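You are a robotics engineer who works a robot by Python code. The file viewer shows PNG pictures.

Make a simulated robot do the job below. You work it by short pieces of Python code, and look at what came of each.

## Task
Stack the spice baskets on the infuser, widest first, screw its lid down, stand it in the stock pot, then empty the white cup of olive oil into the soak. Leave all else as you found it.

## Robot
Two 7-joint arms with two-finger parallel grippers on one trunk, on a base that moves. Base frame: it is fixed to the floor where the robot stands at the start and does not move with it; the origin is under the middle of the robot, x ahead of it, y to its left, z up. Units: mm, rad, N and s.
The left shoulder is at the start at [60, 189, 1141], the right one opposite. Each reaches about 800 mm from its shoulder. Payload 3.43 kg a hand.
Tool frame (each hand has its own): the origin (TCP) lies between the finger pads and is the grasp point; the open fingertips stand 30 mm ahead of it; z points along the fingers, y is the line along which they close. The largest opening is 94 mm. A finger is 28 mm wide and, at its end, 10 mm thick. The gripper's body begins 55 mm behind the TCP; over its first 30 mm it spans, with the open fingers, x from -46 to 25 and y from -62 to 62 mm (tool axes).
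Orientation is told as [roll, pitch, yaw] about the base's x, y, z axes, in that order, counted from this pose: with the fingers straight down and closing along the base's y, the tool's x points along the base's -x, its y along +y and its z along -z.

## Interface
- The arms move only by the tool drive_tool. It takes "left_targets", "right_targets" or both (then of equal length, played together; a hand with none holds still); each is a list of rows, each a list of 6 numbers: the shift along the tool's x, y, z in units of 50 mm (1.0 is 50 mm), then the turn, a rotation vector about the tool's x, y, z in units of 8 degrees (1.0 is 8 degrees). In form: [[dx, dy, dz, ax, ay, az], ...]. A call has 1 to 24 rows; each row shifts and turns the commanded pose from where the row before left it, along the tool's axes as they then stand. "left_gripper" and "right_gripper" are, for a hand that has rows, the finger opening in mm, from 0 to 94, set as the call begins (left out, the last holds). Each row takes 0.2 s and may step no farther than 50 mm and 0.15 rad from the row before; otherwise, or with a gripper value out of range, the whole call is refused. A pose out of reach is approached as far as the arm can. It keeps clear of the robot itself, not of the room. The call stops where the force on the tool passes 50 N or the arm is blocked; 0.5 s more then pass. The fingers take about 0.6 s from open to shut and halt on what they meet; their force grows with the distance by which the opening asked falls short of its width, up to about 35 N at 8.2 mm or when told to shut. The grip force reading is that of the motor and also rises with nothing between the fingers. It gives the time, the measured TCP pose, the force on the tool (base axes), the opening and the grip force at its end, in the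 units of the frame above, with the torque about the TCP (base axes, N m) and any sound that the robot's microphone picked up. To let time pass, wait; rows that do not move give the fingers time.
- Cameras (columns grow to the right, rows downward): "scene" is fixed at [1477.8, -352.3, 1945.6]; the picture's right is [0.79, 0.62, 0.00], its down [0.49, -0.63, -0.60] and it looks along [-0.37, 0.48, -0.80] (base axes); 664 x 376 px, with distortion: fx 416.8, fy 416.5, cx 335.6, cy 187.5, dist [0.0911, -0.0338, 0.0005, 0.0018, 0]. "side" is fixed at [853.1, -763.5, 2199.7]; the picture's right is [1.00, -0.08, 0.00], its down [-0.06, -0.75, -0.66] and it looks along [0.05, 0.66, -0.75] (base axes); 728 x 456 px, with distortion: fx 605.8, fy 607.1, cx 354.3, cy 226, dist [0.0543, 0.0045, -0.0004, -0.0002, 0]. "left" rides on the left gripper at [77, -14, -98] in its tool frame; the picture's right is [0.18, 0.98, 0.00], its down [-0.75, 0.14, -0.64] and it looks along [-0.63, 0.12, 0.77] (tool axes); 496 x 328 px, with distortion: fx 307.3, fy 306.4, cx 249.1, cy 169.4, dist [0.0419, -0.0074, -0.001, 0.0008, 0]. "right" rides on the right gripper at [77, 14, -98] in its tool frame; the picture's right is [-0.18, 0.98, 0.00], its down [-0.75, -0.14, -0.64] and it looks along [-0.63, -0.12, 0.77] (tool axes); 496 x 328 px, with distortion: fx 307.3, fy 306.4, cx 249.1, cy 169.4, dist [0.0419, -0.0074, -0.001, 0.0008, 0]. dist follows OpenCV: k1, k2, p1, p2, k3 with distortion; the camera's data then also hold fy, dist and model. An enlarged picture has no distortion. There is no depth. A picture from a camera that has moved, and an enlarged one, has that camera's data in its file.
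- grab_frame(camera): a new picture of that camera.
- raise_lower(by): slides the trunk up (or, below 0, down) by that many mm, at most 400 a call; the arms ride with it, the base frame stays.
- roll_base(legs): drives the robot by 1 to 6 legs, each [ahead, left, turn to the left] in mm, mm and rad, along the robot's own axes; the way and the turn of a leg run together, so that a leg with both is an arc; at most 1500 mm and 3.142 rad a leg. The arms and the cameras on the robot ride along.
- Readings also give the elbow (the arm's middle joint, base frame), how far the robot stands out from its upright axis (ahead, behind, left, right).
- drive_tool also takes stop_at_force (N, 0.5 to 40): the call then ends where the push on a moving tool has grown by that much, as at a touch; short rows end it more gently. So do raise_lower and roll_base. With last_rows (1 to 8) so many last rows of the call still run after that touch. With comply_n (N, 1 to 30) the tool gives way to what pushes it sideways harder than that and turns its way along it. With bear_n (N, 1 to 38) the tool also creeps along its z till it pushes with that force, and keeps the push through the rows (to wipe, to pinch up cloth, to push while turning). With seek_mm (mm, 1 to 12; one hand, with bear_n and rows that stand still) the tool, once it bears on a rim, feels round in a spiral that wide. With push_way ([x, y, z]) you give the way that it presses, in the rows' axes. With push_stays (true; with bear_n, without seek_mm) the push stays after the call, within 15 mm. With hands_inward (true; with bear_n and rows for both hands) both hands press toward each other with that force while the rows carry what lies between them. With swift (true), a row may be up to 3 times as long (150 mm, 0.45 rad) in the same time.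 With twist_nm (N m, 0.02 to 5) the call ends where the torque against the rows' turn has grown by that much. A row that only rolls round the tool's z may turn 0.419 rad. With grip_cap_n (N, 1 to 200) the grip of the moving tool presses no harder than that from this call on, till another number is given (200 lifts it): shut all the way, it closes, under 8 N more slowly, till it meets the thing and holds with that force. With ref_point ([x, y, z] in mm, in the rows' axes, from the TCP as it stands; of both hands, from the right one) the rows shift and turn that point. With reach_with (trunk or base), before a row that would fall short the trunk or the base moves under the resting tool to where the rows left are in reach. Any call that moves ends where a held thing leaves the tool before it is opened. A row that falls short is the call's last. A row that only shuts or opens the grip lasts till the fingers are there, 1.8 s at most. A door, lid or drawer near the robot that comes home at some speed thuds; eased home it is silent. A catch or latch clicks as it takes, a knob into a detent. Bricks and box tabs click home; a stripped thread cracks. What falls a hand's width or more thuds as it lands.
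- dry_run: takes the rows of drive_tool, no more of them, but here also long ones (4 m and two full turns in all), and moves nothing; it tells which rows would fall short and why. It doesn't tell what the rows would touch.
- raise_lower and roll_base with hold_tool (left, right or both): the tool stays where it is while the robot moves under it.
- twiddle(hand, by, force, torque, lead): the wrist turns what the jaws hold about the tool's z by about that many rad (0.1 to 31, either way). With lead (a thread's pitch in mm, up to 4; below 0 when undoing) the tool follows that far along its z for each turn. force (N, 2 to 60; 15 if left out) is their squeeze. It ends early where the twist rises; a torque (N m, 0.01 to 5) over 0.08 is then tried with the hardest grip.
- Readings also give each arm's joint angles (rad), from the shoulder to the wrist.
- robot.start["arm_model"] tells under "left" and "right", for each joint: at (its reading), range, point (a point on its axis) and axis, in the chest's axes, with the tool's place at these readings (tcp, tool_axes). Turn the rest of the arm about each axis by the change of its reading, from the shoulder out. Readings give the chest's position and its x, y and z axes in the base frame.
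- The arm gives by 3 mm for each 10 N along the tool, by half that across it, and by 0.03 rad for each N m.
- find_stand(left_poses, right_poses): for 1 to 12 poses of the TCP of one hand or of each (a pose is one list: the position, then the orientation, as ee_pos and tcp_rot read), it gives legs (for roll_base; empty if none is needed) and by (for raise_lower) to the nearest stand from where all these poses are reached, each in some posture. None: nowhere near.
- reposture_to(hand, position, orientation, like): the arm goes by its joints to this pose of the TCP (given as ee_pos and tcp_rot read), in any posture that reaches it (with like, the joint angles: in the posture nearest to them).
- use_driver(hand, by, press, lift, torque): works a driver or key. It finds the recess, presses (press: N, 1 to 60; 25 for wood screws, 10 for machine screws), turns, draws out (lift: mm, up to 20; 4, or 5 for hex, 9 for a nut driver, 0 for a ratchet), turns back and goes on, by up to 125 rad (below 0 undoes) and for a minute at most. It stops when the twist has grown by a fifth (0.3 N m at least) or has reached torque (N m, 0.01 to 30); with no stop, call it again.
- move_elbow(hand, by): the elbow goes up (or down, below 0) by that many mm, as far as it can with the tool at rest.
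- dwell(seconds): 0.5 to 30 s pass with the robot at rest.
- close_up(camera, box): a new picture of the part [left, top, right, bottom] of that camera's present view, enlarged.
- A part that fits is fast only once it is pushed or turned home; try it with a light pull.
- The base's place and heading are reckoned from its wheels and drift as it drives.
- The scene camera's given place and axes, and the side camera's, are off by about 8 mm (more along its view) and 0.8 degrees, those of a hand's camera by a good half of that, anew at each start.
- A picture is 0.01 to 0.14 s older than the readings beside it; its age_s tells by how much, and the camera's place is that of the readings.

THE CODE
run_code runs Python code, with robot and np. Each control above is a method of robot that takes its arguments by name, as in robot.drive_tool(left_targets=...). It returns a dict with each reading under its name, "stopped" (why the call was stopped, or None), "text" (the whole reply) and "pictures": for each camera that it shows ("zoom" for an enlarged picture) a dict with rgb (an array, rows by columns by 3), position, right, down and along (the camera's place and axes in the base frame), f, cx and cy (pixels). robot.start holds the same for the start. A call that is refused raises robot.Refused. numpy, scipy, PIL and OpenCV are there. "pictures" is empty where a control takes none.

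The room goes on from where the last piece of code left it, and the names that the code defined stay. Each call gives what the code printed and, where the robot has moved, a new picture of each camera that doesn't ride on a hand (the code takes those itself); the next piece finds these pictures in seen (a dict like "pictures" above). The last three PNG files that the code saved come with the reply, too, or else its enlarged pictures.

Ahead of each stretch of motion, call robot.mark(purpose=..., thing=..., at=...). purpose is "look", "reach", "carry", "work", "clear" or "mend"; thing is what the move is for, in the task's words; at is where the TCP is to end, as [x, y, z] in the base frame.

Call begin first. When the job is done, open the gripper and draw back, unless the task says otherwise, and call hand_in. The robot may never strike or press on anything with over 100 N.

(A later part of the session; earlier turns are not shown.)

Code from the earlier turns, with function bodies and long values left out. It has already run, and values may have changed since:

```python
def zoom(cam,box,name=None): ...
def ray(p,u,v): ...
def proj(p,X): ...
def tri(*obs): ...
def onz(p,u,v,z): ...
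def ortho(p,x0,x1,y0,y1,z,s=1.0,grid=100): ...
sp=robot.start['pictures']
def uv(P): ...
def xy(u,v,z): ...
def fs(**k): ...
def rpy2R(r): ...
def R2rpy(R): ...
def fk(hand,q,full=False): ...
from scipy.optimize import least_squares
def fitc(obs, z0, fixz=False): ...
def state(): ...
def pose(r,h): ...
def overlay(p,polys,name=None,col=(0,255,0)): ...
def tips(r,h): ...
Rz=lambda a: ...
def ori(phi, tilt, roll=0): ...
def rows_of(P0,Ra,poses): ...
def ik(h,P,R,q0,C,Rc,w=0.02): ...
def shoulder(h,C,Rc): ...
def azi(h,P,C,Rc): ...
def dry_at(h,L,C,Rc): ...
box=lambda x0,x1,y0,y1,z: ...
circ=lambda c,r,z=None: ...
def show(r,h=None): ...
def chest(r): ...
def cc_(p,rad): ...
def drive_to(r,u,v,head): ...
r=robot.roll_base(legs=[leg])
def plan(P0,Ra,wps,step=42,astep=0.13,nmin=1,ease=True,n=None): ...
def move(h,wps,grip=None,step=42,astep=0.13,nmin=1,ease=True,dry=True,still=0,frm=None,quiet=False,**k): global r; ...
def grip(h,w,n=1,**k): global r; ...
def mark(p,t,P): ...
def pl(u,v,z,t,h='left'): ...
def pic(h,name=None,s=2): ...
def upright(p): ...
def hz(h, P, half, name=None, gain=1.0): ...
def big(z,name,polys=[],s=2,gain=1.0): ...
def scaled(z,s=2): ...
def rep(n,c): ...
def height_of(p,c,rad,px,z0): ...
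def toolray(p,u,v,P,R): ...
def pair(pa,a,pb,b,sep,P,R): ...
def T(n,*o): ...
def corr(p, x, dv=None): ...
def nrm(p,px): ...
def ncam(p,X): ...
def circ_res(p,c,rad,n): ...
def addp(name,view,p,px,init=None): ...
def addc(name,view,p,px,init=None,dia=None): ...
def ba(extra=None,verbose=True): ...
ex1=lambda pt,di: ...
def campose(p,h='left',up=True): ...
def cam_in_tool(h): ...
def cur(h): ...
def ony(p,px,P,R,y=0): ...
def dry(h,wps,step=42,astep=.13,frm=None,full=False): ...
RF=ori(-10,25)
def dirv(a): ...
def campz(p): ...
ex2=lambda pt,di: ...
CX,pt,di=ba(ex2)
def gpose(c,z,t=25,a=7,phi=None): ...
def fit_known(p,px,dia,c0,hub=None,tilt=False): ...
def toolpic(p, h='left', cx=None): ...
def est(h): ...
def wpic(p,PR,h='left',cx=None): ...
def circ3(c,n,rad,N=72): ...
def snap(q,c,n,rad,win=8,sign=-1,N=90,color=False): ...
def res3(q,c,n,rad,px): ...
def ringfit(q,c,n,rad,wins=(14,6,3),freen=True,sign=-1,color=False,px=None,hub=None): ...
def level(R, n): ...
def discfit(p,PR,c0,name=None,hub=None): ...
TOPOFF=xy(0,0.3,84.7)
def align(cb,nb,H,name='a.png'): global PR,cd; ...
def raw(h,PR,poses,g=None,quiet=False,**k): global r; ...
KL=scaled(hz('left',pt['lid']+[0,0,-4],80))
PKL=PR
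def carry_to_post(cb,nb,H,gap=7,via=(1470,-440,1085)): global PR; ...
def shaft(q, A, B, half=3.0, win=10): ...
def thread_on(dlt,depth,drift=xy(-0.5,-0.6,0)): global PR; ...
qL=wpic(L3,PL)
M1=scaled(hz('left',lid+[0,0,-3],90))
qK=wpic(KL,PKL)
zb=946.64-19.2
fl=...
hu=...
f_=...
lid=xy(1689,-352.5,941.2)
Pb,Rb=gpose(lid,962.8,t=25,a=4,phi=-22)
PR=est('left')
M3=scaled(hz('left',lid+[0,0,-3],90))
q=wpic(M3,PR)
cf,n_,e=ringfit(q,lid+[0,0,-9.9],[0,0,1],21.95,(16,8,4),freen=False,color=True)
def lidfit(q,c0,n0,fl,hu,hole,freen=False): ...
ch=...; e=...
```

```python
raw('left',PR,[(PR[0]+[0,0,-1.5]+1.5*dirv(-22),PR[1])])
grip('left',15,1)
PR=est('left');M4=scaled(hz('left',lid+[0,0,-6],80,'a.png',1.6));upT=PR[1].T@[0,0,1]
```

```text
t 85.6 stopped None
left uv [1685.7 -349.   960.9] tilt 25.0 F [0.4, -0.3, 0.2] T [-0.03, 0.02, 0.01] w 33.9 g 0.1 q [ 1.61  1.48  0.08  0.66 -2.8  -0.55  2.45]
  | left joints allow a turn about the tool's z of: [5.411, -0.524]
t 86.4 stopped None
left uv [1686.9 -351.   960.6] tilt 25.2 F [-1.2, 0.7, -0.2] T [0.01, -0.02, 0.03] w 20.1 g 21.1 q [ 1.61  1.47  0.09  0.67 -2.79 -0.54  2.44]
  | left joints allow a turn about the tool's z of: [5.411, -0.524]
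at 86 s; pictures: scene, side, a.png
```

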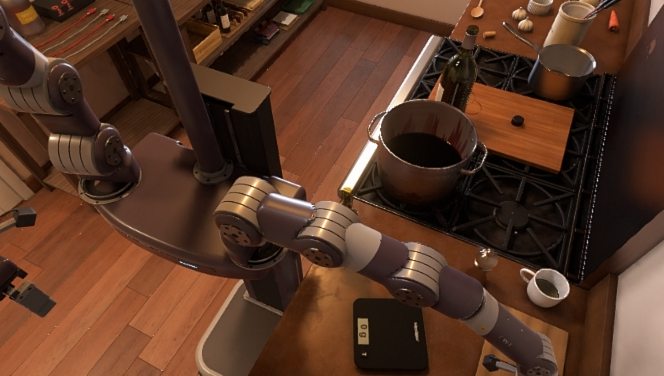

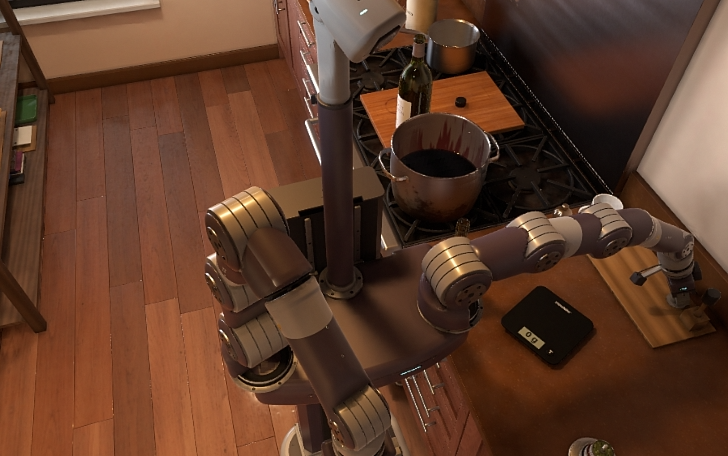

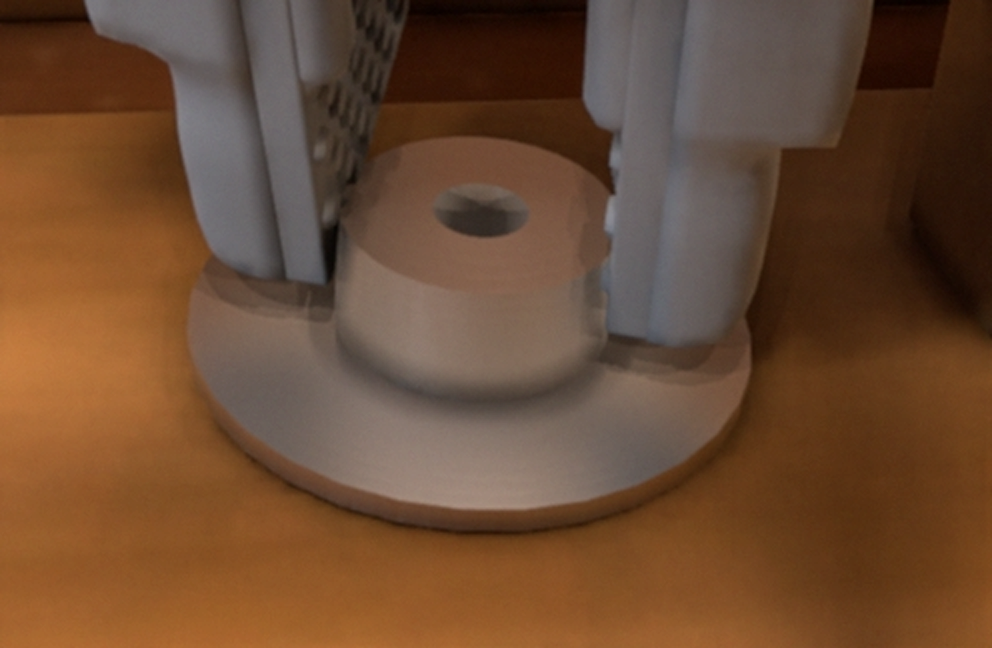

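```python
cl,nl,e=lidfit(toolpic(M4),np.array([4.5,0,21.5]),upT,[(187,325),(205,385),(270,450),(370,492),(480,509),(600,498),(690,460),(740,400),(751,355),(205,270)],[(339,208),(370,162),(465,136),(560,152),(612,200),(590,268),(490,292),(390,270)],(481,210),freen=True);print(cl,nl,e,upT)
HL=11.6;top_now=xy(1279.4,-629.4,1009.3);cd=top_now-TOPOFF
mark('carry','infuser lid',xy(1275,-629,1020))
Rl=level(RF,upT);Pe=top_now+[0,0,8]-Rl@(cl-HL*upT)
W=[(PR[0]+[0,0,35]-22*dirv(-22),PR[1]),(xy(1590,-365,1040),ori(-17,25)),(xy(1450,-480,1075),ori(-10,25)),(Pe+xy(18,22,16),Rl),(Pe,Rl)]
print(dry('left',W+[(Pe+[0,0,-36],Rl)],frm=PR))
```

```text
[ 5.925 -0.314 20.972] [-0.434  0.009 -0.901] 5.1 [-0.426  0.005 -0.905]
(17, 'every row is in reach')
at 86 s; pictures: scene, side
```

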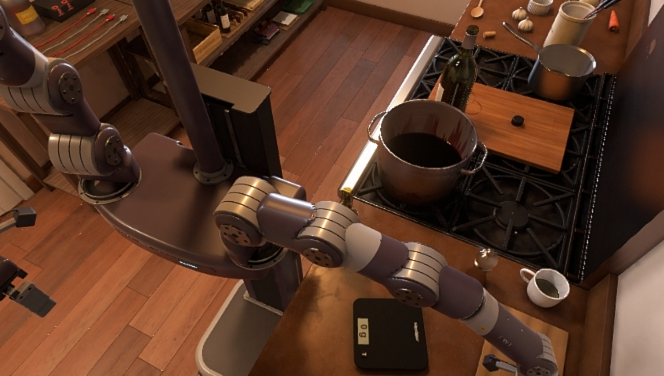

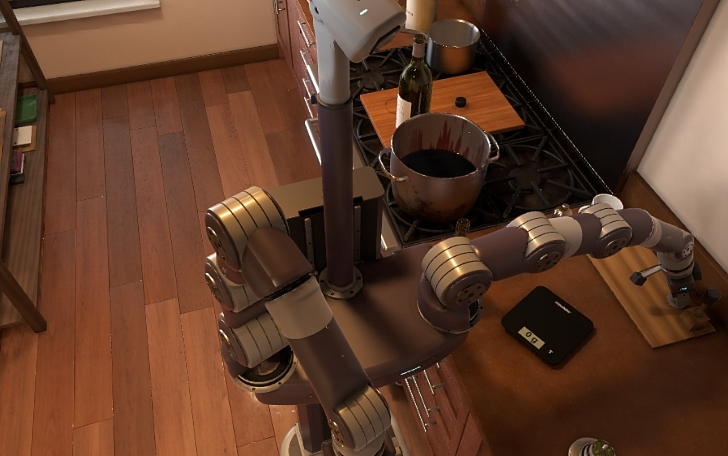

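```python
move('left',W,frm=PR)
PR=est('left');M5=scaled(hz('left',PR[0]+PR[1]@cl+[0,0,-6],80));qt=toolpic(M5)
big(qt,'a.png',[circ3(cl-9.9*nl,nl,21.95),circ3(cl,nl,11),[cl]],s=1,gain=1.3)
M6=scaled(hz('left',top_now+[0,0,-25],100));q=wpic(M6,PR)
cg,n_,e=ringfit(q,cd+[0,0,60],[0,0,1],20.45,(22,10,5,3),freen=False);print('green',uv(cg),e)
big(q,'b.png',[circ(cg,20.45),[cg]],s=1,gain=1.3)
```

```text
t 90.8 stopped None
left uv [1277.2 -628.6 1052.3] tilt 25.0 F [0.1, -0.4, 0.2] T [-0.03, -0.01, 0.01] w 20.1 g 20.5 q [ 0.48  0.38  0.72  1.84 -1.75  0.35  2.63]
  | left joints allow a turn about the tool's z of: [5.934, -1.222]
  rows 16 err [1.1 0.2 3. ] deg 0.50
green [1278.498 -630.171  987.73 ] (75, 0.23)
at 91 s; pictures: scene, side, a.png, b.png
```

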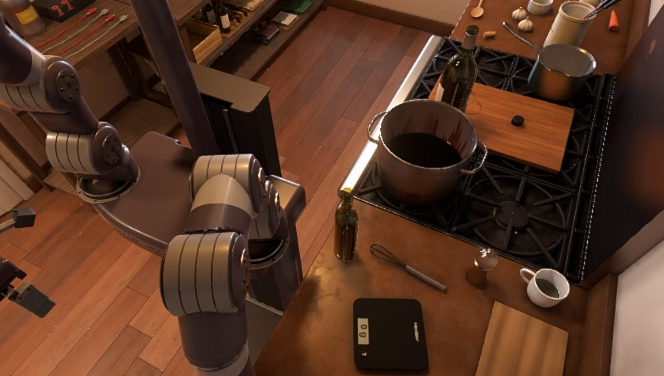

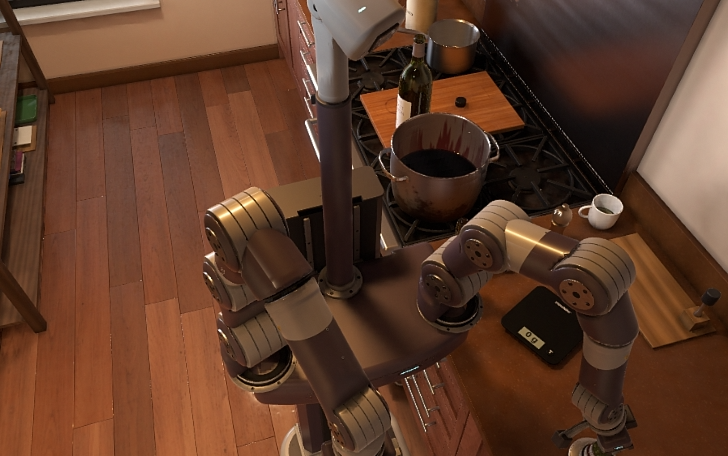

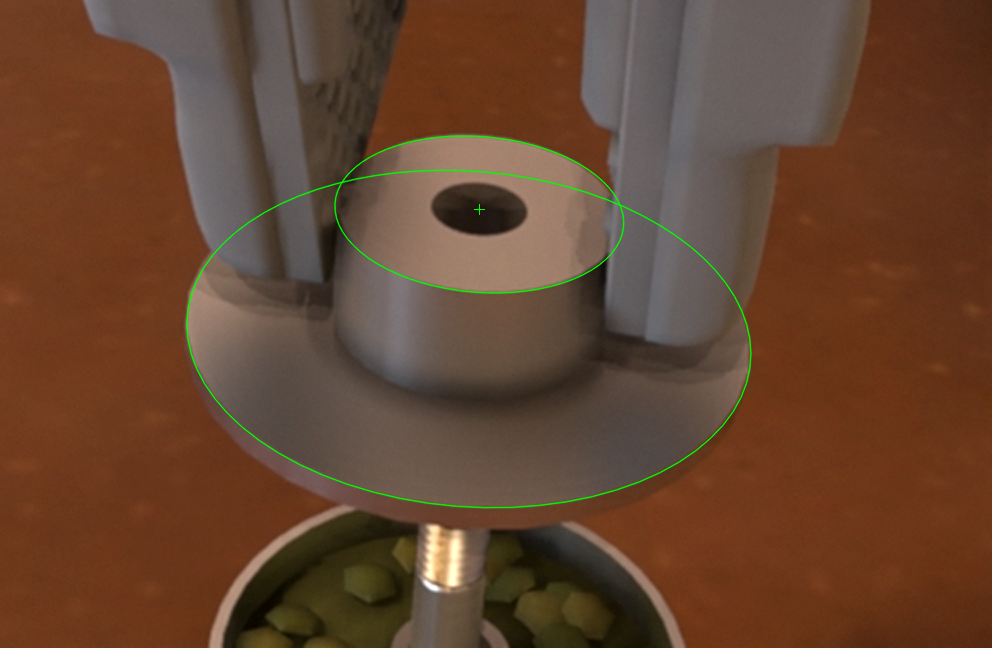

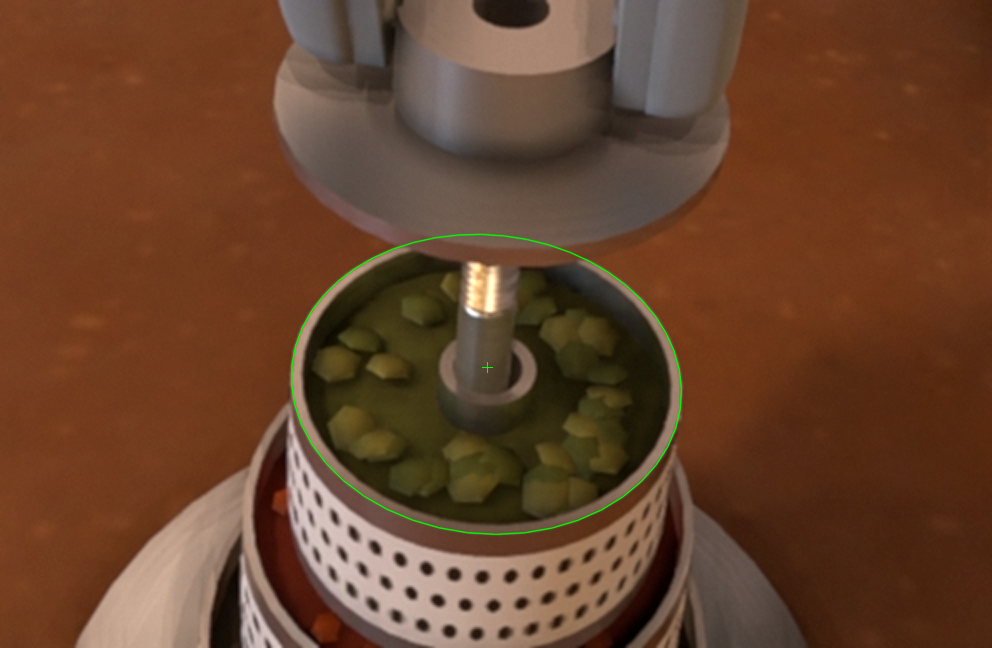

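```python
o_,sd,wd,s=shaft(q,cg+[0,0,3],cg+[0,0,9]);print(o_,sd,wd,uv(s))
cd2,e=discfit(scaled(hz('left',pt['discF']+[0,0,10],120)),PR,cg-[0,0,60.2]);print('disc rel green',uv(cd2-cg),e)
tip=cg+o_*s-0.3*dirv(-10)+[0,0,24.5]
nl=upT;dlt=tip-(PR[0]+PR[1]@(cl-HL*nl));print(uv(dlt),np.degrees(uv(PR[1]@nl)[:2]))
thread_on(dlt,24.5,drift=xy(-0.1,-0.1,0))
K7=scaled(hz('left',PR[0]+PR[1]@cl+[0,0,-8],130,'a.png',1.3))
```

```text
-0.6220669102249679 0.2560164338371842 6.2072813748850715 [-0.048 -0.999  0.   ]
disc rel green [  1.149   0.306 -61.992] (25, 0.2)
[-2.279 -0.134 -7.528] [0.196 0.188]
t 93.8 stopped stopped in row 12 (left hand): the force on the tool changed by as much as was asked; the commanded pose now lies on the row's line, as far along as the tool got
left uv [1275.4 -628.5 1019.9] tilt 25.0 F [-0.5, -0.1, -0.4] T [-0.03, 0.02, 0.01] w 20.1 g 20.9 q [ 0.47  0.41  0.85  1.7  -1.84  0.36  2.74]
  | left joints allow a turn about the tool's z of: [6.109, -1.047]
  | stopped in row 12 (left hand): the force on the tool changed by as much as was asked; the commanded pose now lies on the row's line, as far along as the tool got
moved [ -1.884  -0.476 -32.782] expected -32.02843875254587 [1275.261 -628.92  1020.086]
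at 94 s; pictures: scene, side, a.png
```

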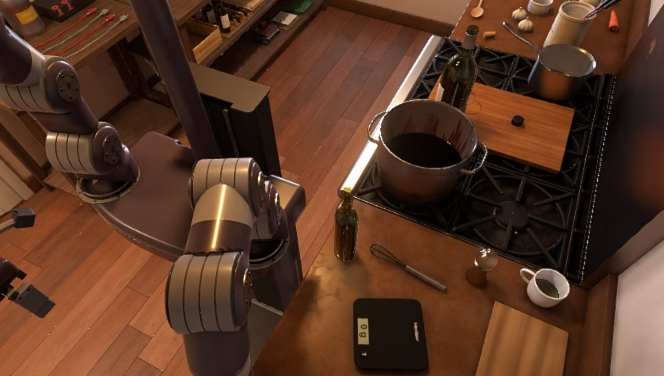

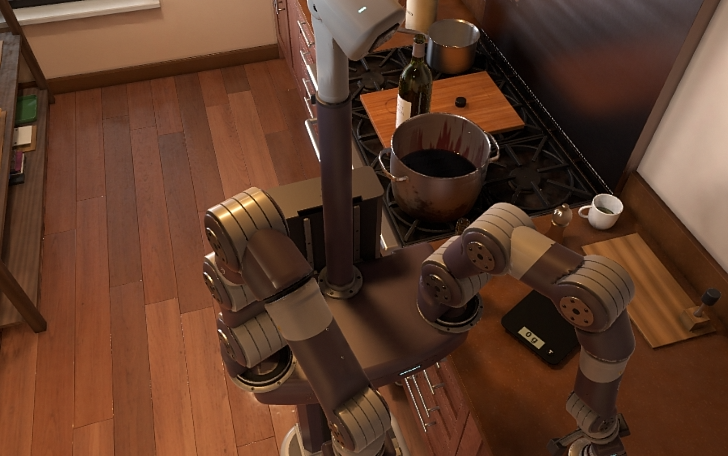

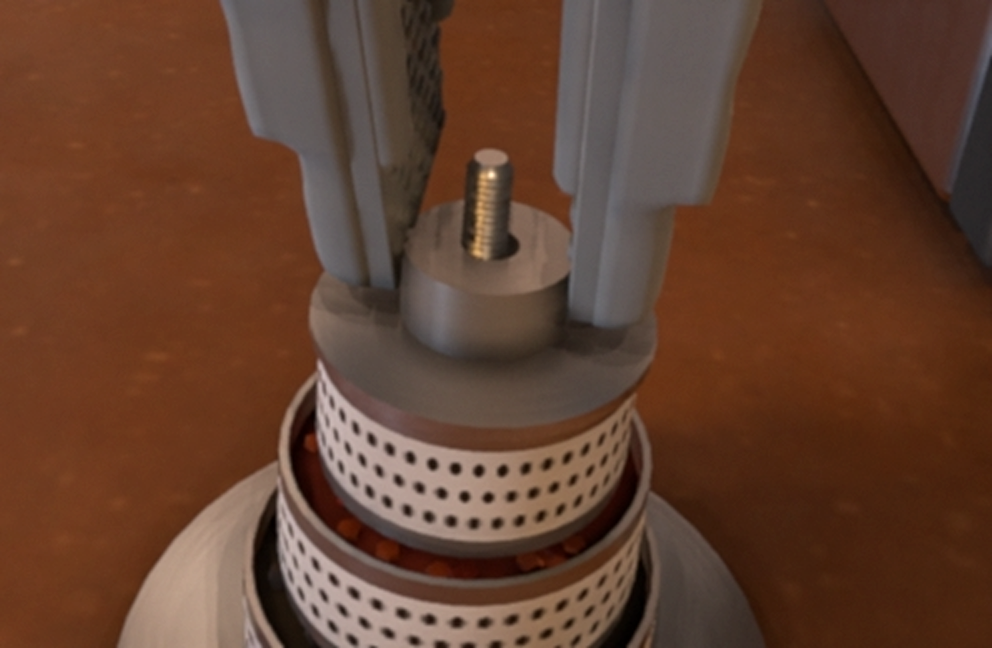

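```python
mark('clear','infuser lid',PR[0]+[0,0,40])
grip('left',52,1)
PR=est('left');N0=scaled(hz('left',top_now+[0,0,-15],120));PN0=PR
knob=xy(1689,-416,1049)
mark('reach','screw handle of the infuser lid',knob)
move('left',[(PR[0]+[0,0,22],PR[1]),(PR[0]+xy(8,6,46),ori(-9,24)),(xy(1450,-510,1090),ori(0,21)),(knob+[0,0,32]-52*dirv(2),ori(2,19))],frm=PR)
PR=est('left');print(uv(PR[0]))
N1=scaled(hz('left',knob+[0,0,-45],125));q=wpic(N1,PR);PN1=PR
big(q,'a.png',[circ(knob,14),[knob,knob-[0,0,86]]],s=1,gain=1.5)
N2=scaled(hz('left',knob+[0,0,-15],60,'b.png',1.6))
```

```text
t 94.6 stopped None
left uv [1275.4 -628.7 1017.4] tilt 25.0 F [0.0, 0.8, -0.1] T [0.02, -0.01, -0.01] w 52.1 g 0.0 q [ 0.47  0.41  0.86  1.7  -1.84  0.36  2.74]
  | left joints allow a turn about the tool's z of: [6.109, -1.047]
t 98.0 stopped None
left uv [1637.4 -417.9 1083.1] tilt 18.9 F [0.5, 0.0, -0.2] T [-0.02, -0.02, 0.02] w 52.1 g 0.0 q [ 1.42  1.2  -0.26  1.35 -0.12  0.53  0.27]
  | left joints allow a turn about the tool's z of: [3.142, -2.618]
  rows 14 err [0.8 1.  1.7] deg 0.16
[1637.622 -417.376 1082.906]
at 98 s; pictures: scene, side, a.png, b.png
```

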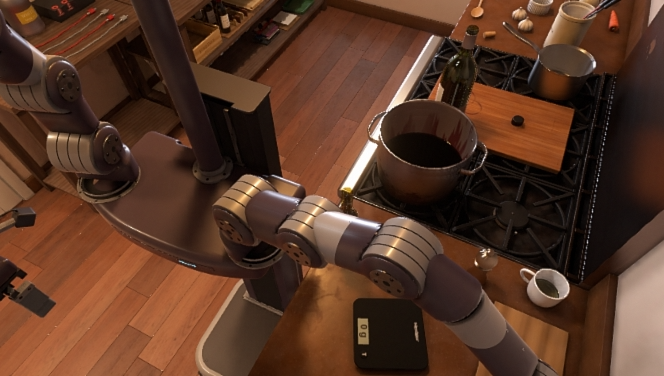

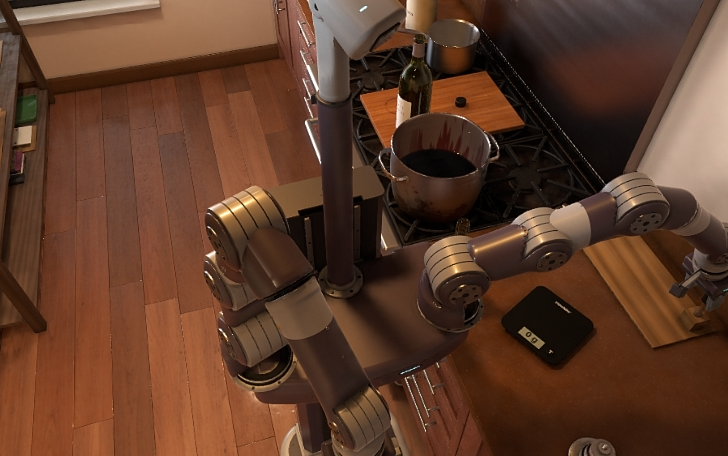

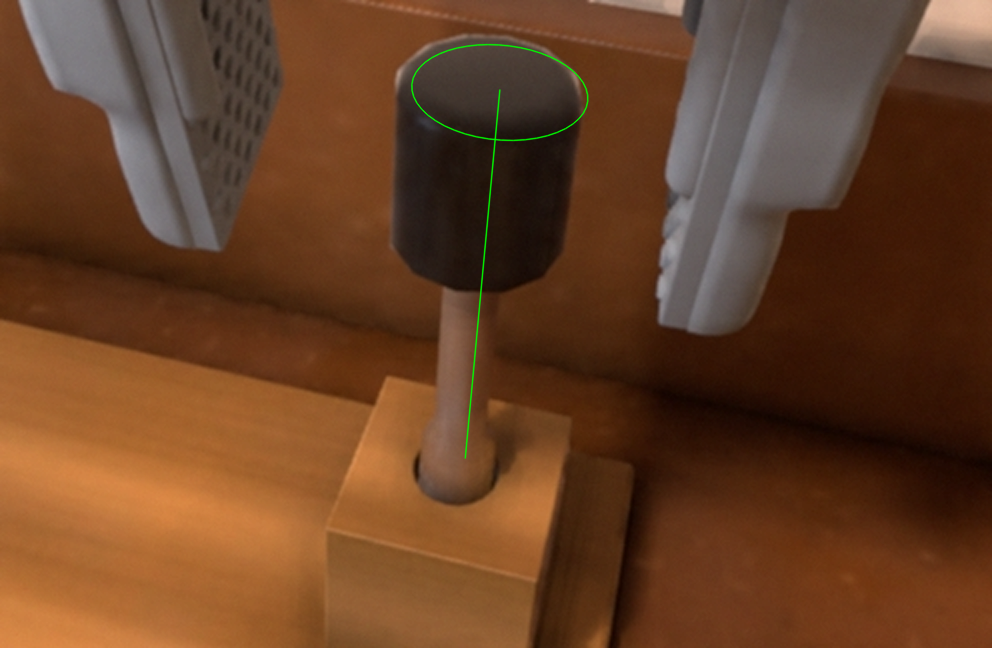

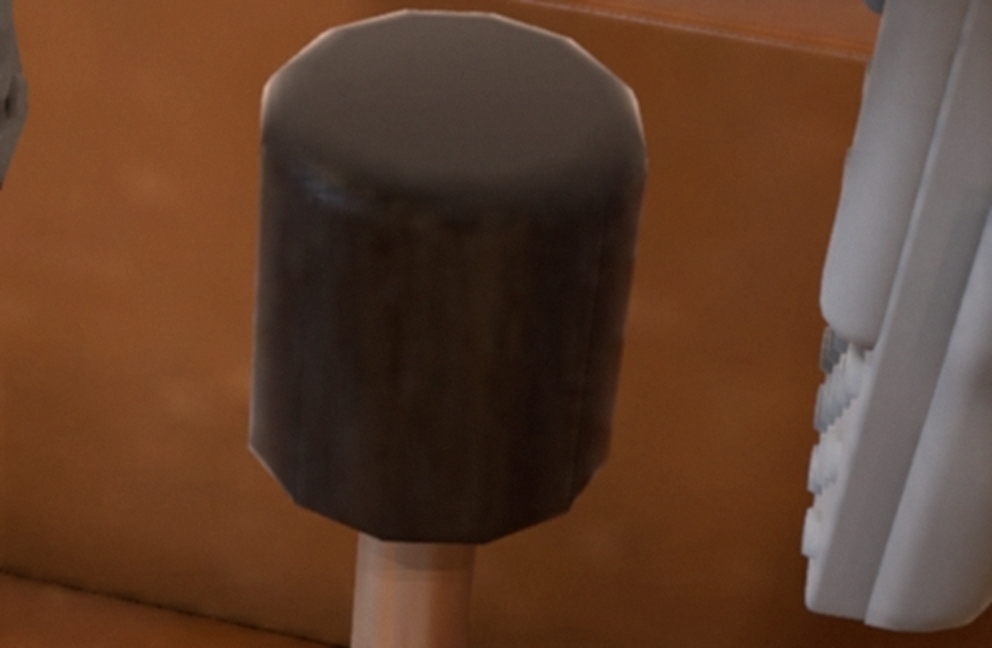

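```python
q=wpic(N1,PN1);q2=wpic(N2,PN1)
cs_=[T('c',(q,*a),(qL,*b)) for a,b in [((386,377),(357,457)),((572,418),(560,481)),((327,528),(334,546)),((535,579),(564,572))]]
zb_=np.mean([c[2] for c in cs_]);cs_=[onz(q,*a,zb_) for a in [(386,377),(572,418),(535,579),(327,528)]];print([uv(c).round(1) for c in cs_])
hole=fitc([(q,[(414,466),(420,448),(424,490),(455,503),(485,494),(497,474)])],zb_,True);rep('hole',hole)
def on_axis(q,px,c):
    o,d=ray(q,*px);return o+d*((c-o)[:2]@d[:2])/(d[:2]@d[:2])
kt=on_axis(q2,(451,100),hole[0]);print('top',uv(kt))
for z in [1014,1018,1022]: rep('knob low edge',fitc([(q2,[(249,445),(296,505),(378,540),(480,543),(567,510),(608,455)])],z,True))
for z in [1046,1049,1052]: rep('knob top edge',fitc([(q2,[(264,88),(332,28),(410,9),(495,14),(570,39),(632,91)])],z,True))
```

```text
c [1706.7 -395.6  961.7] [0.3, 0.3]
c [1705.5 -435.6  962. ] [0.3, 0.3]
c [1668.5 -394.5  960.5] [0.2, 0.2]
c [1666.5 -434.   961.7] [0.4, 0.4]
[array([1707. , -395.3,  961.5]), array([1706.1, -435.2,  961.5]), array([1666.9, -433.6,  961.5]), array([1667.9, -394.5,  961.5])]
hole [1687.5 -414.6  961.5] d 16.5 res 0.14
top [1687.401 -414.085 1051.786]
knob low edge [1695.4 -413.2 1014. ] d 31.5 res 0.09
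knob low edge [1690.6 -413.9 1018. ] d 30.6 res 0.09
knob low edge [1685.7 -414.6 1022. ] d 29.7 res 0.08
knob top edge [1696.1 -413.1 1046. ] d 30.1 res 0.30
knob top edge [1691.3 -413.7 1049. ] d 29.3 res 0.29
knob top edge [1686.6 -414.4 1052. ] d 28.4 res 0.28
at 98 s; pictures: none, as the robot has not moved
```

```python
kc=xy(1687.5,-414.3,1020.5)
az=[np.degrees(np.arctan2(*(uv(onz(q2,*a,1020.5)-kc)[[1,0]]))) for a in [(249,445),(296,505),(378,540),(480,543),(567,510),(608,455)]];print(np.round(az,1),np.round(np.array(az)%30,1))
va=np.degrees(np.angle(np.mean(np.exp(1j*np.radians(np.array(az)*12)))))/12;ph=(va+15+15)%30-15;print('flats at heading',ph)
knob=xy(1687.5,-414.3,1051.5)
Pb,Rb=gpose(knob,1049,t=17,a=3,phi=ph)
print(dry('left',[(Pb,Rb),(Pb+[0,0,45],Rb)],step=10,frm=PR))
```

```text
[ 117.5  148.7  177.1 -152.3 -120.4  -90. ] [27.5 28.7 27.1 27.7 29.6  0. ]
flats at heading 13.418993197766966
(13, 'every row is in reach')
at 98 s; pictures: scene, side
```

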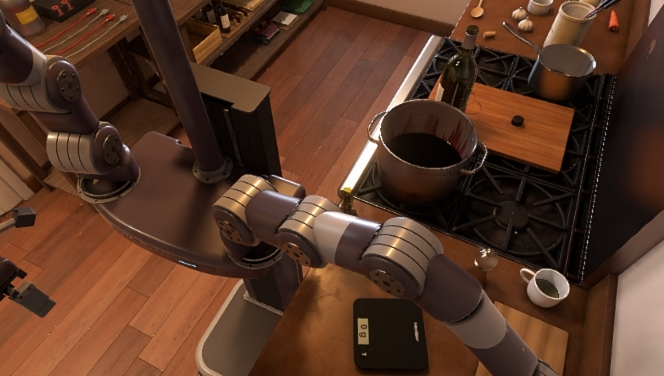

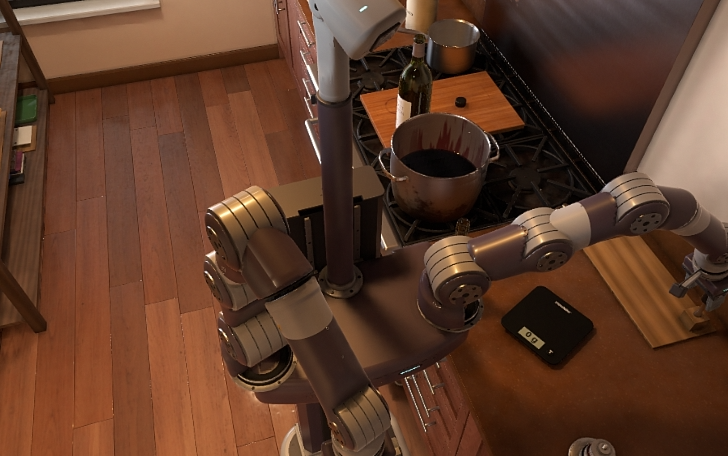

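```python
move('left',[(Pb+[0,0,12]-18*dirv(ph),ori(ph-2,17.5)),(Pb,Rb)],step=18,frm=PR,grip=46)
PR=est('left');N3=scaled(hz('left',knob+[0,0,-40],150));q=wpic(N3,PR)
big(q,'a.png',[circ(knob,14.3),circ(kc,15),circ(hole[0],8.25)],s=1,gain=1.6)
```

```text
t 100.0 stopped None
left uv [1683.8 -415.5 1046.8] tilt 17.3 F [0.3, -0.1, -0.3] T [0.03, 0.0, -0.01] w 46.4 g 0.0 q [ 1.42  1.53 -0.3   0.79 -0.14  0.84  0.47]
  | left joints allow a turn about the tool's z of: [3.316, -2.443]
  rows 6 err [ 0.6 -0.  -0.6] deg 0.43
at 100 s; pictures: scene, side, a.png
```

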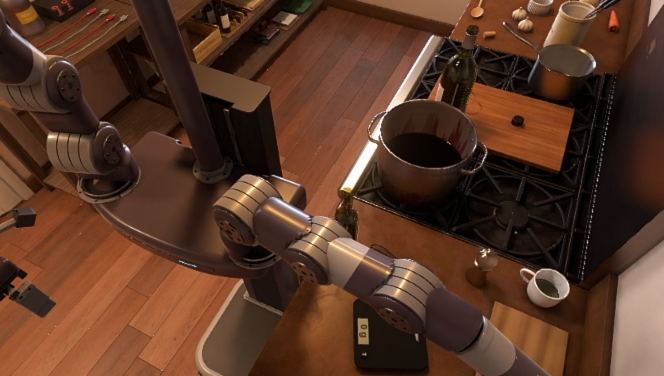

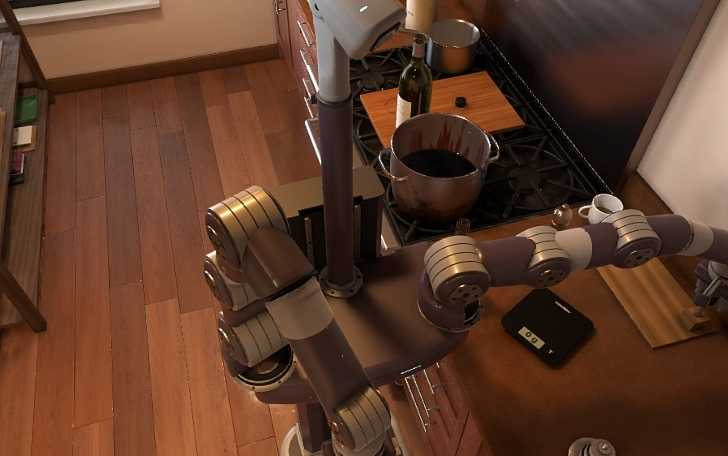

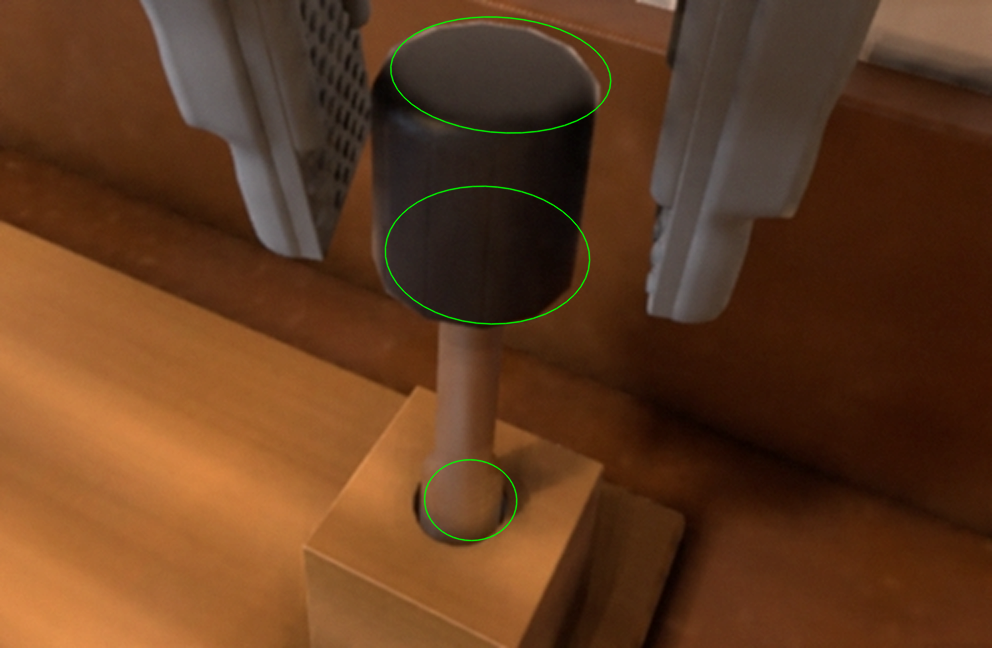

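```python
P,R=PR
c_,n_,e=ringfit(q,hole[0],[0,0,1],8.25,(),freen=False,px=[(414,505),(419,484),(428,533),(458,545),(490,536),(506,511)]);print(uv(c_),e,R.T@(c_+[0,0,75]-P))
km=on_axis(q,(484,125),knob);km2=on_axis(q,(478,235),knob);print(R.T@(km-P),R.T@(km2-P))
dy=(R.T@((km+km2)/2-P))[1]+0.25;print(dy)
raw('left',PR,[(P+R@[0,dy,0],R)])
grip('left',0,1)
PR=est('left');N4=scaled(hz('left',knob+[0,0,-40],150,'a.png',1.6));PN4=PR
```

```text
[1685.328 -413.575  962.377] (6, 0.24) [ 1.874  1.509 10.095]
[-1.268  1.949  5.665] [ 4.498  1.882 24.279]
2.1655341961261017
t 100.7 stopped None
left uv [1684.7 -412.4 1047.7] tilt 17.3 F [-0.7, 0.4, -0.7] T [0.02, -0.01, 0.02] w 46.4 g 0.1 q [ 1.42  1.52 -0.3   0.81 -0.14  0.83  0.46]
  | left joints allow a turn about the tool's z of: [3.316, -2.443]
t 101.2 stopped None
left uv [1684.7 -412.5 1048.2] tilt 17.3 F [0.6, -0.4, 0.9] T [0.05, -0.03, 0.03] w 29.1 g 34.8 q [ 1.42  1.52 -0.3   0.81 -0.14  0.83  0.46]
  | left joints allow a turn about the tool's z of: [3.316, -2.443]
at 101 s; pictures: scene, side, a.png
```

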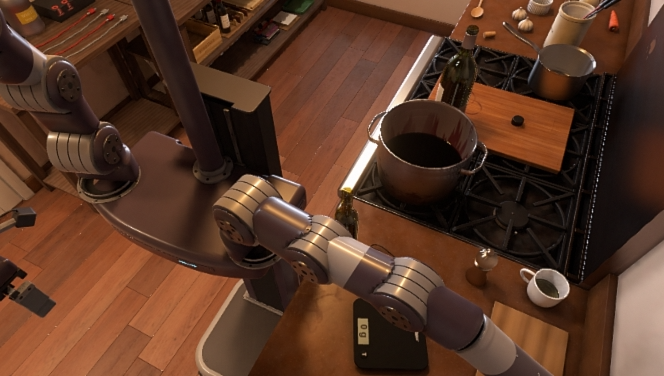

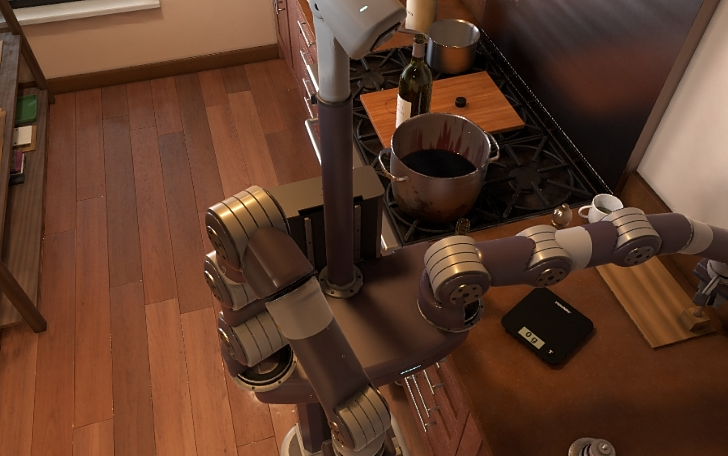

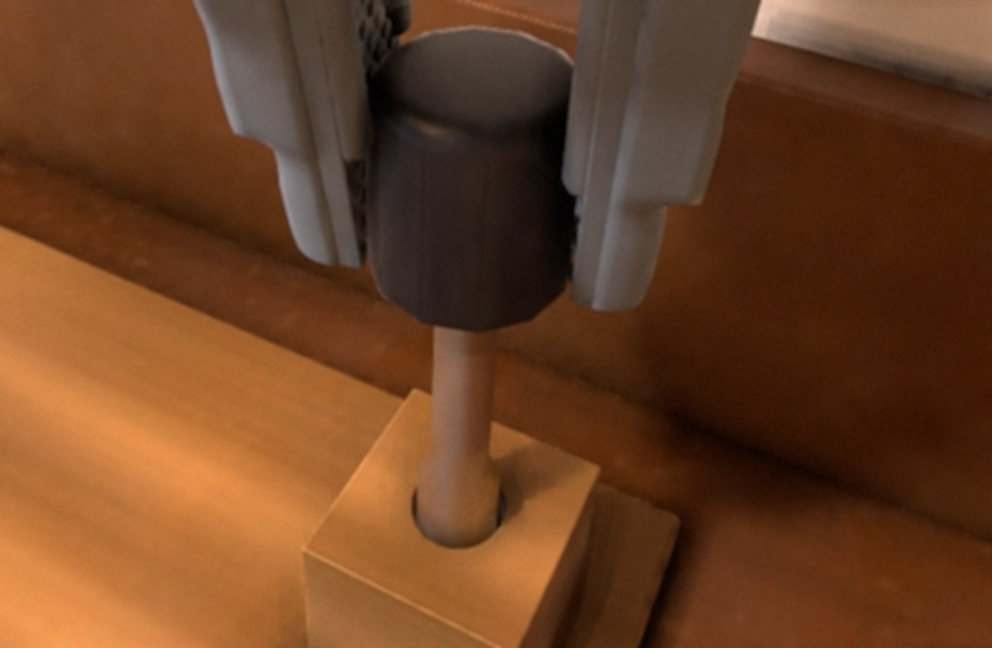

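```python
mark('carry','screw handle of the infuser lid',xy(1280,-630,1120))
P,R=PR
move('left',[(P+[0,0,42],R)],step=10,frm=PR)
PR=est('left');N5=scaled(hz('left',knob+[0,0,-15],150,'a.png',1.6));N6=scaled(hz('left',knob+[0,0,-60],50,'b.png',1.6));PN5=PR
c=proj(sp['side'],xy(1671,-381,1010))[0];zoom('side',[c[0]-45,c[1]-35,728,c[1]+35],'c.png');
```

```text
t 103.2 stopped None
left uv [1683.2 -414.  1090.6] tilt 17.1 F [0.1, 0.1, -1.3] T [0.05, -0.04, 0.04] w 29.1 g 35.3 q [ 1.42  1.44 -0.32  0.86 -0.14  0.88  0.45]
  | left joints allow a turn about the tool's z of: [3.316, -2.443]
  rows 7 err [-1.2 -1.7  0.5] deg 0.03
at 103 s; pictures: scene, side, a.png, b.png, c.png
```

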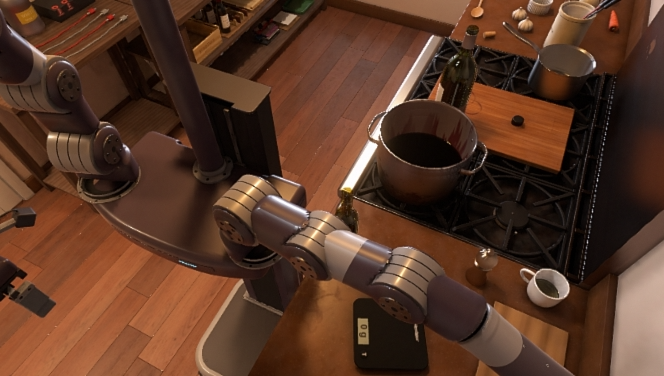

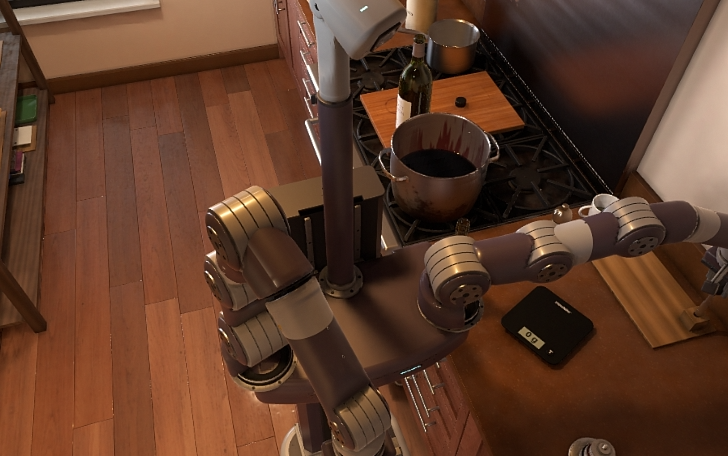

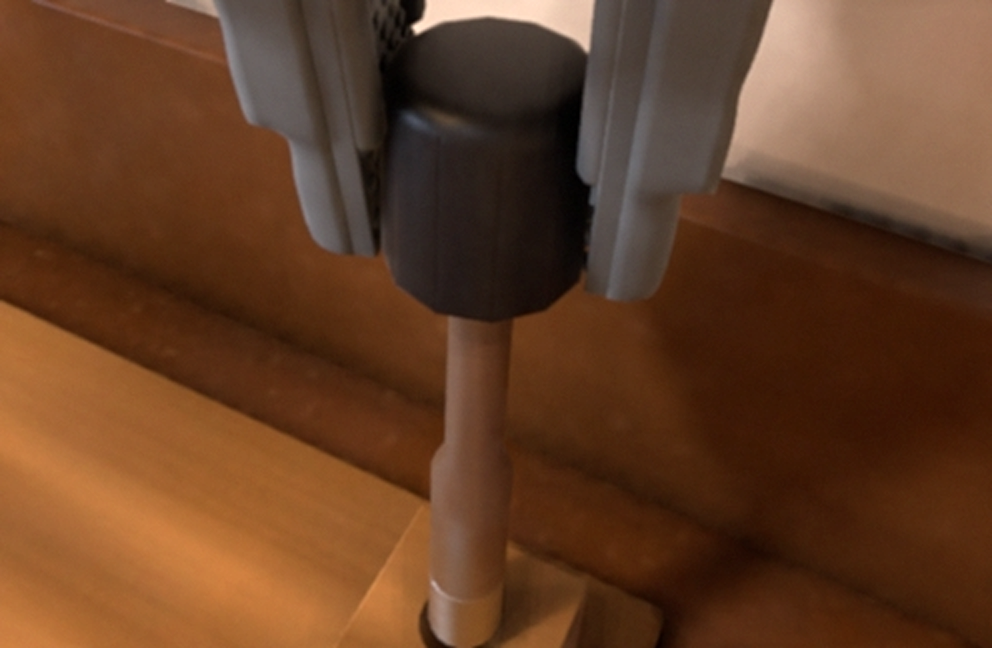

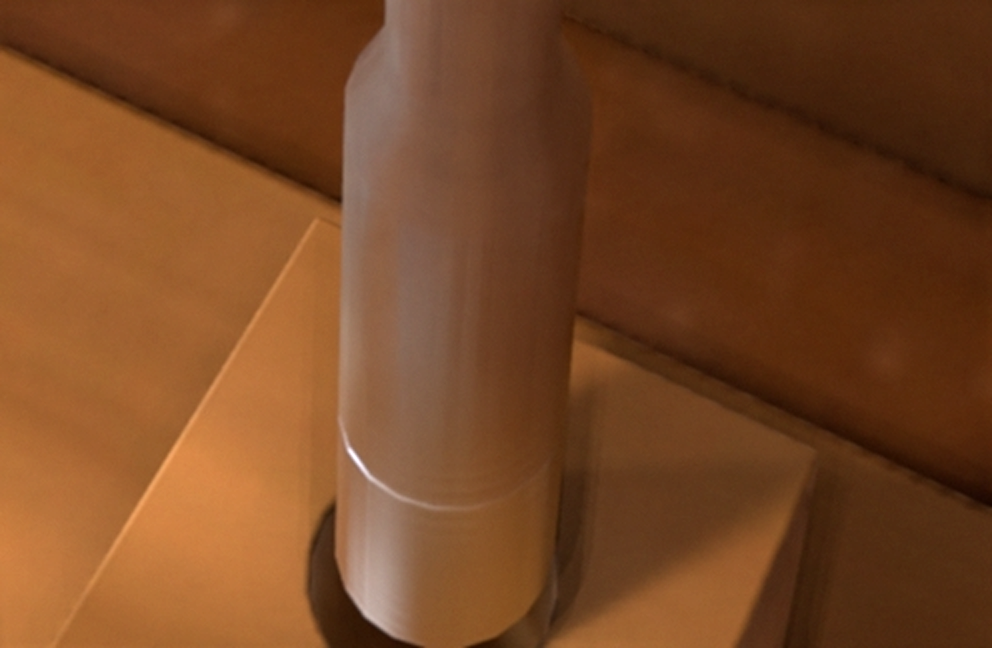

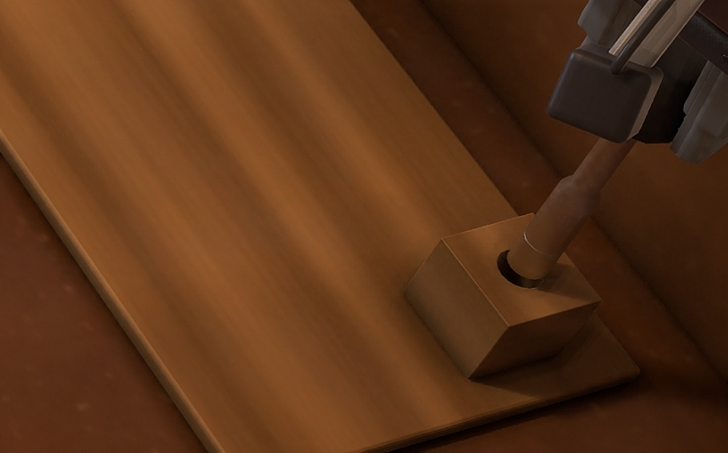

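```python
upT=PN4[1].T@[0,0,1];q5=toolpic(N5);q6=toolpic(N6);q4=toolpic(N4)
ck,n_,e=ringfit(q5,np.array([5,0,28.]),upT,15.0,(),freen=False,px=[(393,281),(435,312),(490,322),(545,309),(580,279)]);print('knob low',ck,e)
chh,n_,e=ringfit(q4,np.array([24,0,85.]),upT,8.25,(),freen=False,px=[(412,508),(417,488),(426,536),(457,548),(490,539),(506,512),(501,490)]);print('hole',chh,e)
# socket width where it meets the block's top, and its lower rim
def width_at(q,a,b,c,n):
    o,d1=ray(q,*a);o,d2=ray(q,*b);m=(d1+d2)/np.linalg.norm(d1+d2);t=np.linalg.lstsq(np.stack([m,-n],1),c-o,rcond=None)[0];return 2*t[0]*np.sin(np.arccos(d1@d2)/2),o+t[0]*m
print(width_at(q4,(417,500),(499,503),chh,upT))
for a,b in [((344,110),(592,125)),((340,300),(575,310)),((337,540),(554,548))]: print(width_at(q6,a,b,chh,upT))
for rad in [7.25,7.5,7.75]:
    cm,n_,e=ringfit(q6,np.array([33,0,115.]),upT,rad,(),freen=False,px=[(336,548),(345,585),(367,620),(405,641),(455,647),(500,633),(535,601),(551,560)]);d=cm-ck;print(rad,cm,e,'len',d@-upT,'off axis',d-upT*(d@upT))
print('hole off axis',(chh-ck)-upT*((chh-ck)@upT),(chh-ck)@upT)
```

```text
knob low [ 6.023  0.136 27.582] (5, 0.33)
hole [24.723 -1.3   80.728] (7, 0.18)
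(np.float64(14.37352592032662), array([24.428, -1.056, 79.67 ]))
(np.float64(14.120190876768493), array([22.82 , -0.653, 74.305]))
(np.float64(14.125118933183638), array([28.116, -0.805, 91.439]))
(np.float64(14.055088415037536), array([ 35.79 ,  -1.113, 116.299]))
7.25 [ 34.107  -0.493 122.981] (8, 0.44) len 99.43073796266451 off axis [-1.451 -1.105  0.457]
7.5 [ 32.454   0.037 130.723] (8, 0.44) len 106.334874262855 off axis [-5.155 -0.607  1.607]
7.75 [ 30.801   0.568 138.465] (8, 0.44) len 113.23900747302861 off axis [-8.859 -0.109  2.757]
hole off axis [ 1.978 -1.706 -0.607] -56.29368153655339
at 103 s; pictures: none, as the robot has not moved
```

```python
cm=np.array([35.4,-0.9,116.8]);nh=upT.copy()
def plan2(PRl,Wl,PRr,Wr,step=42,astep=0.13):
    n=max(len(plan(*PRl,Wl,step,astep)),len(plan(*PRr,Wr,step,astep)))
    return rows_of(*PRl,plan(*PRl,Wl,step,astep,n=n)),rows_of(*PRr,plan(*PRr,Wr,step,astep,n=n))
def over(phi,gap):
    Rl=level(ori(phi,17.2),nh);return top_now+[0,0,gap]-Rl@cm,Rl
PRr=est('right');aR=azi('right',top_now,*chest(r));dR=dirv(aR);print(aR)
Rr=ori(aR,45);Prh=np.r_[top_now[:2],926+28.3]-(8+12.7)*dR   # holding pose
Prp=Prh-62*dR+[0,0,62]
Wr=[pl(950,-735,1190,22,'right'),(Prp-45*dR+[0,0,45],ori(aR-4,42)),(Prp,Rr)]
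for phi in [55,70]:
    Wl=[(xy(1610,-440,1125),ori(16,17.2)),(xy(1420,-560,1170),ori((phi+16)/2,17.2)),(over(phi,16)[0]+xy(20,15,14),over(phi-3,16)[1]),over(phi,16)]
    rl,rr=plan2(PR,Wl,PRr,Wr);print(len(rl),robot.dry_run(left_targets=rl,right_targets=rr)['text'])
    Ls=Wl+[over(phi,-2)]+[over(a,-3) for a in range(phi-20,phi-221,-20)];Rs_=Wr[:2]+[Wr[2]]*(len(Ls)-2)
    print(robot.dry_run(left_targets=rows_of(*PR,Ls),right_targets=rows_of(*PRr,Rs_))['text'])
    q=np.array([0.5,0.1,0.8,1.6,-.5,.5,2.0])
    for P_,R_ in Ls[3:]:
        q,e,a=ik('left',P_,R_,q,*chest(r),0.005);print(q.round(2),round(e,1))
```

```text
-25.448869705633626
17 every row is in reach
every row is in reach
[ 0.51  0.23  0.71  1.49 -0.36  0.87  2.28] 0.0
[ 0.51  0.26  0.74  1.48 -0.38  0.83  2.3 ] 0.0
[ 0.49  0.2   0.76  1.56 -0.48  0.71  2.06] 0.0
[ 0.5   0.14  0.78  1.65 -0.57  0.57  1.81] 0.0
[ 0.53  0.1   0.76  1.75 -0.63  0.42  1.52] 0.0
[ 0.58  0.13  0.67  1.87 -0.64  0.26  1.16] 0.0
[ 0.65  0.33  0.3   2.13 -0.46  0.08  0.59] 0.0
[ 0.72  0.57 -0.13  2.36 -2.08 -0.1   1.81] 0.0
[ 0.78  0.59 -0.13  2.32 -2.16 -0.23  1.51] 0.0
[ 0.82  0.63 -0.14  2.25 -2.33 -0.37  1.31] 0.0
[ 0.83  0.67 -0.16  2.18 -2.5  -0.51  1.12] 0.0
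[ 0.83  0.72 -0.18  2.09 -2.64 -0.64  0.93] 0.0
[ 0.8   0.76 -0.2   2.01 -2.77 -0.76  0.73] 0.0
17 every row is in reach
every row is in reach
[ 0.53  0.28  0.69  1.44 -0.29  0.95  2.46] 0.0
[ 0.53  0.31  0.71  1.43 -0.3   0.91  2.47] 0.0
[ 0.5   0.25  0.74  1.5  -0.4   0.8   2.24] 0.0
[ 0.49  0.19  0.76  1.59 -0.5   0.67  2.  ] 0.0
[ 0.51  0.13  0.77  1.68 -0.59  0.53  1.74] 0.0
[ 0.54  0.11  0.74  1.78 -0.65  0.38  1.44] 0.0
[ 0.6   0.16  0.61  1.92 -0.63  0.22  1.05] 0.0
[ 0.66  0.19  0.54  1.99 -0.05  0.12  0.08] 0.0
[ 0.73 -0.    0.88  1.74  0.44  0.27 -0.79] 0.0
[ 0.79 -0.03  0.97  1.62  0.54  0.43 -1.26] 0.0
[ 0.82  0.01  0.98  1.52  0.53  0.58 -1.61] 0.0
[ 0.83  0.08  0.96  1.44  0.47  0.72 -1.89] 0.0
[ 0.82  0.15  0.93  1.35  0.39  0.84 -2.15] 0.0
at 103 s; pictures: scene, side
```

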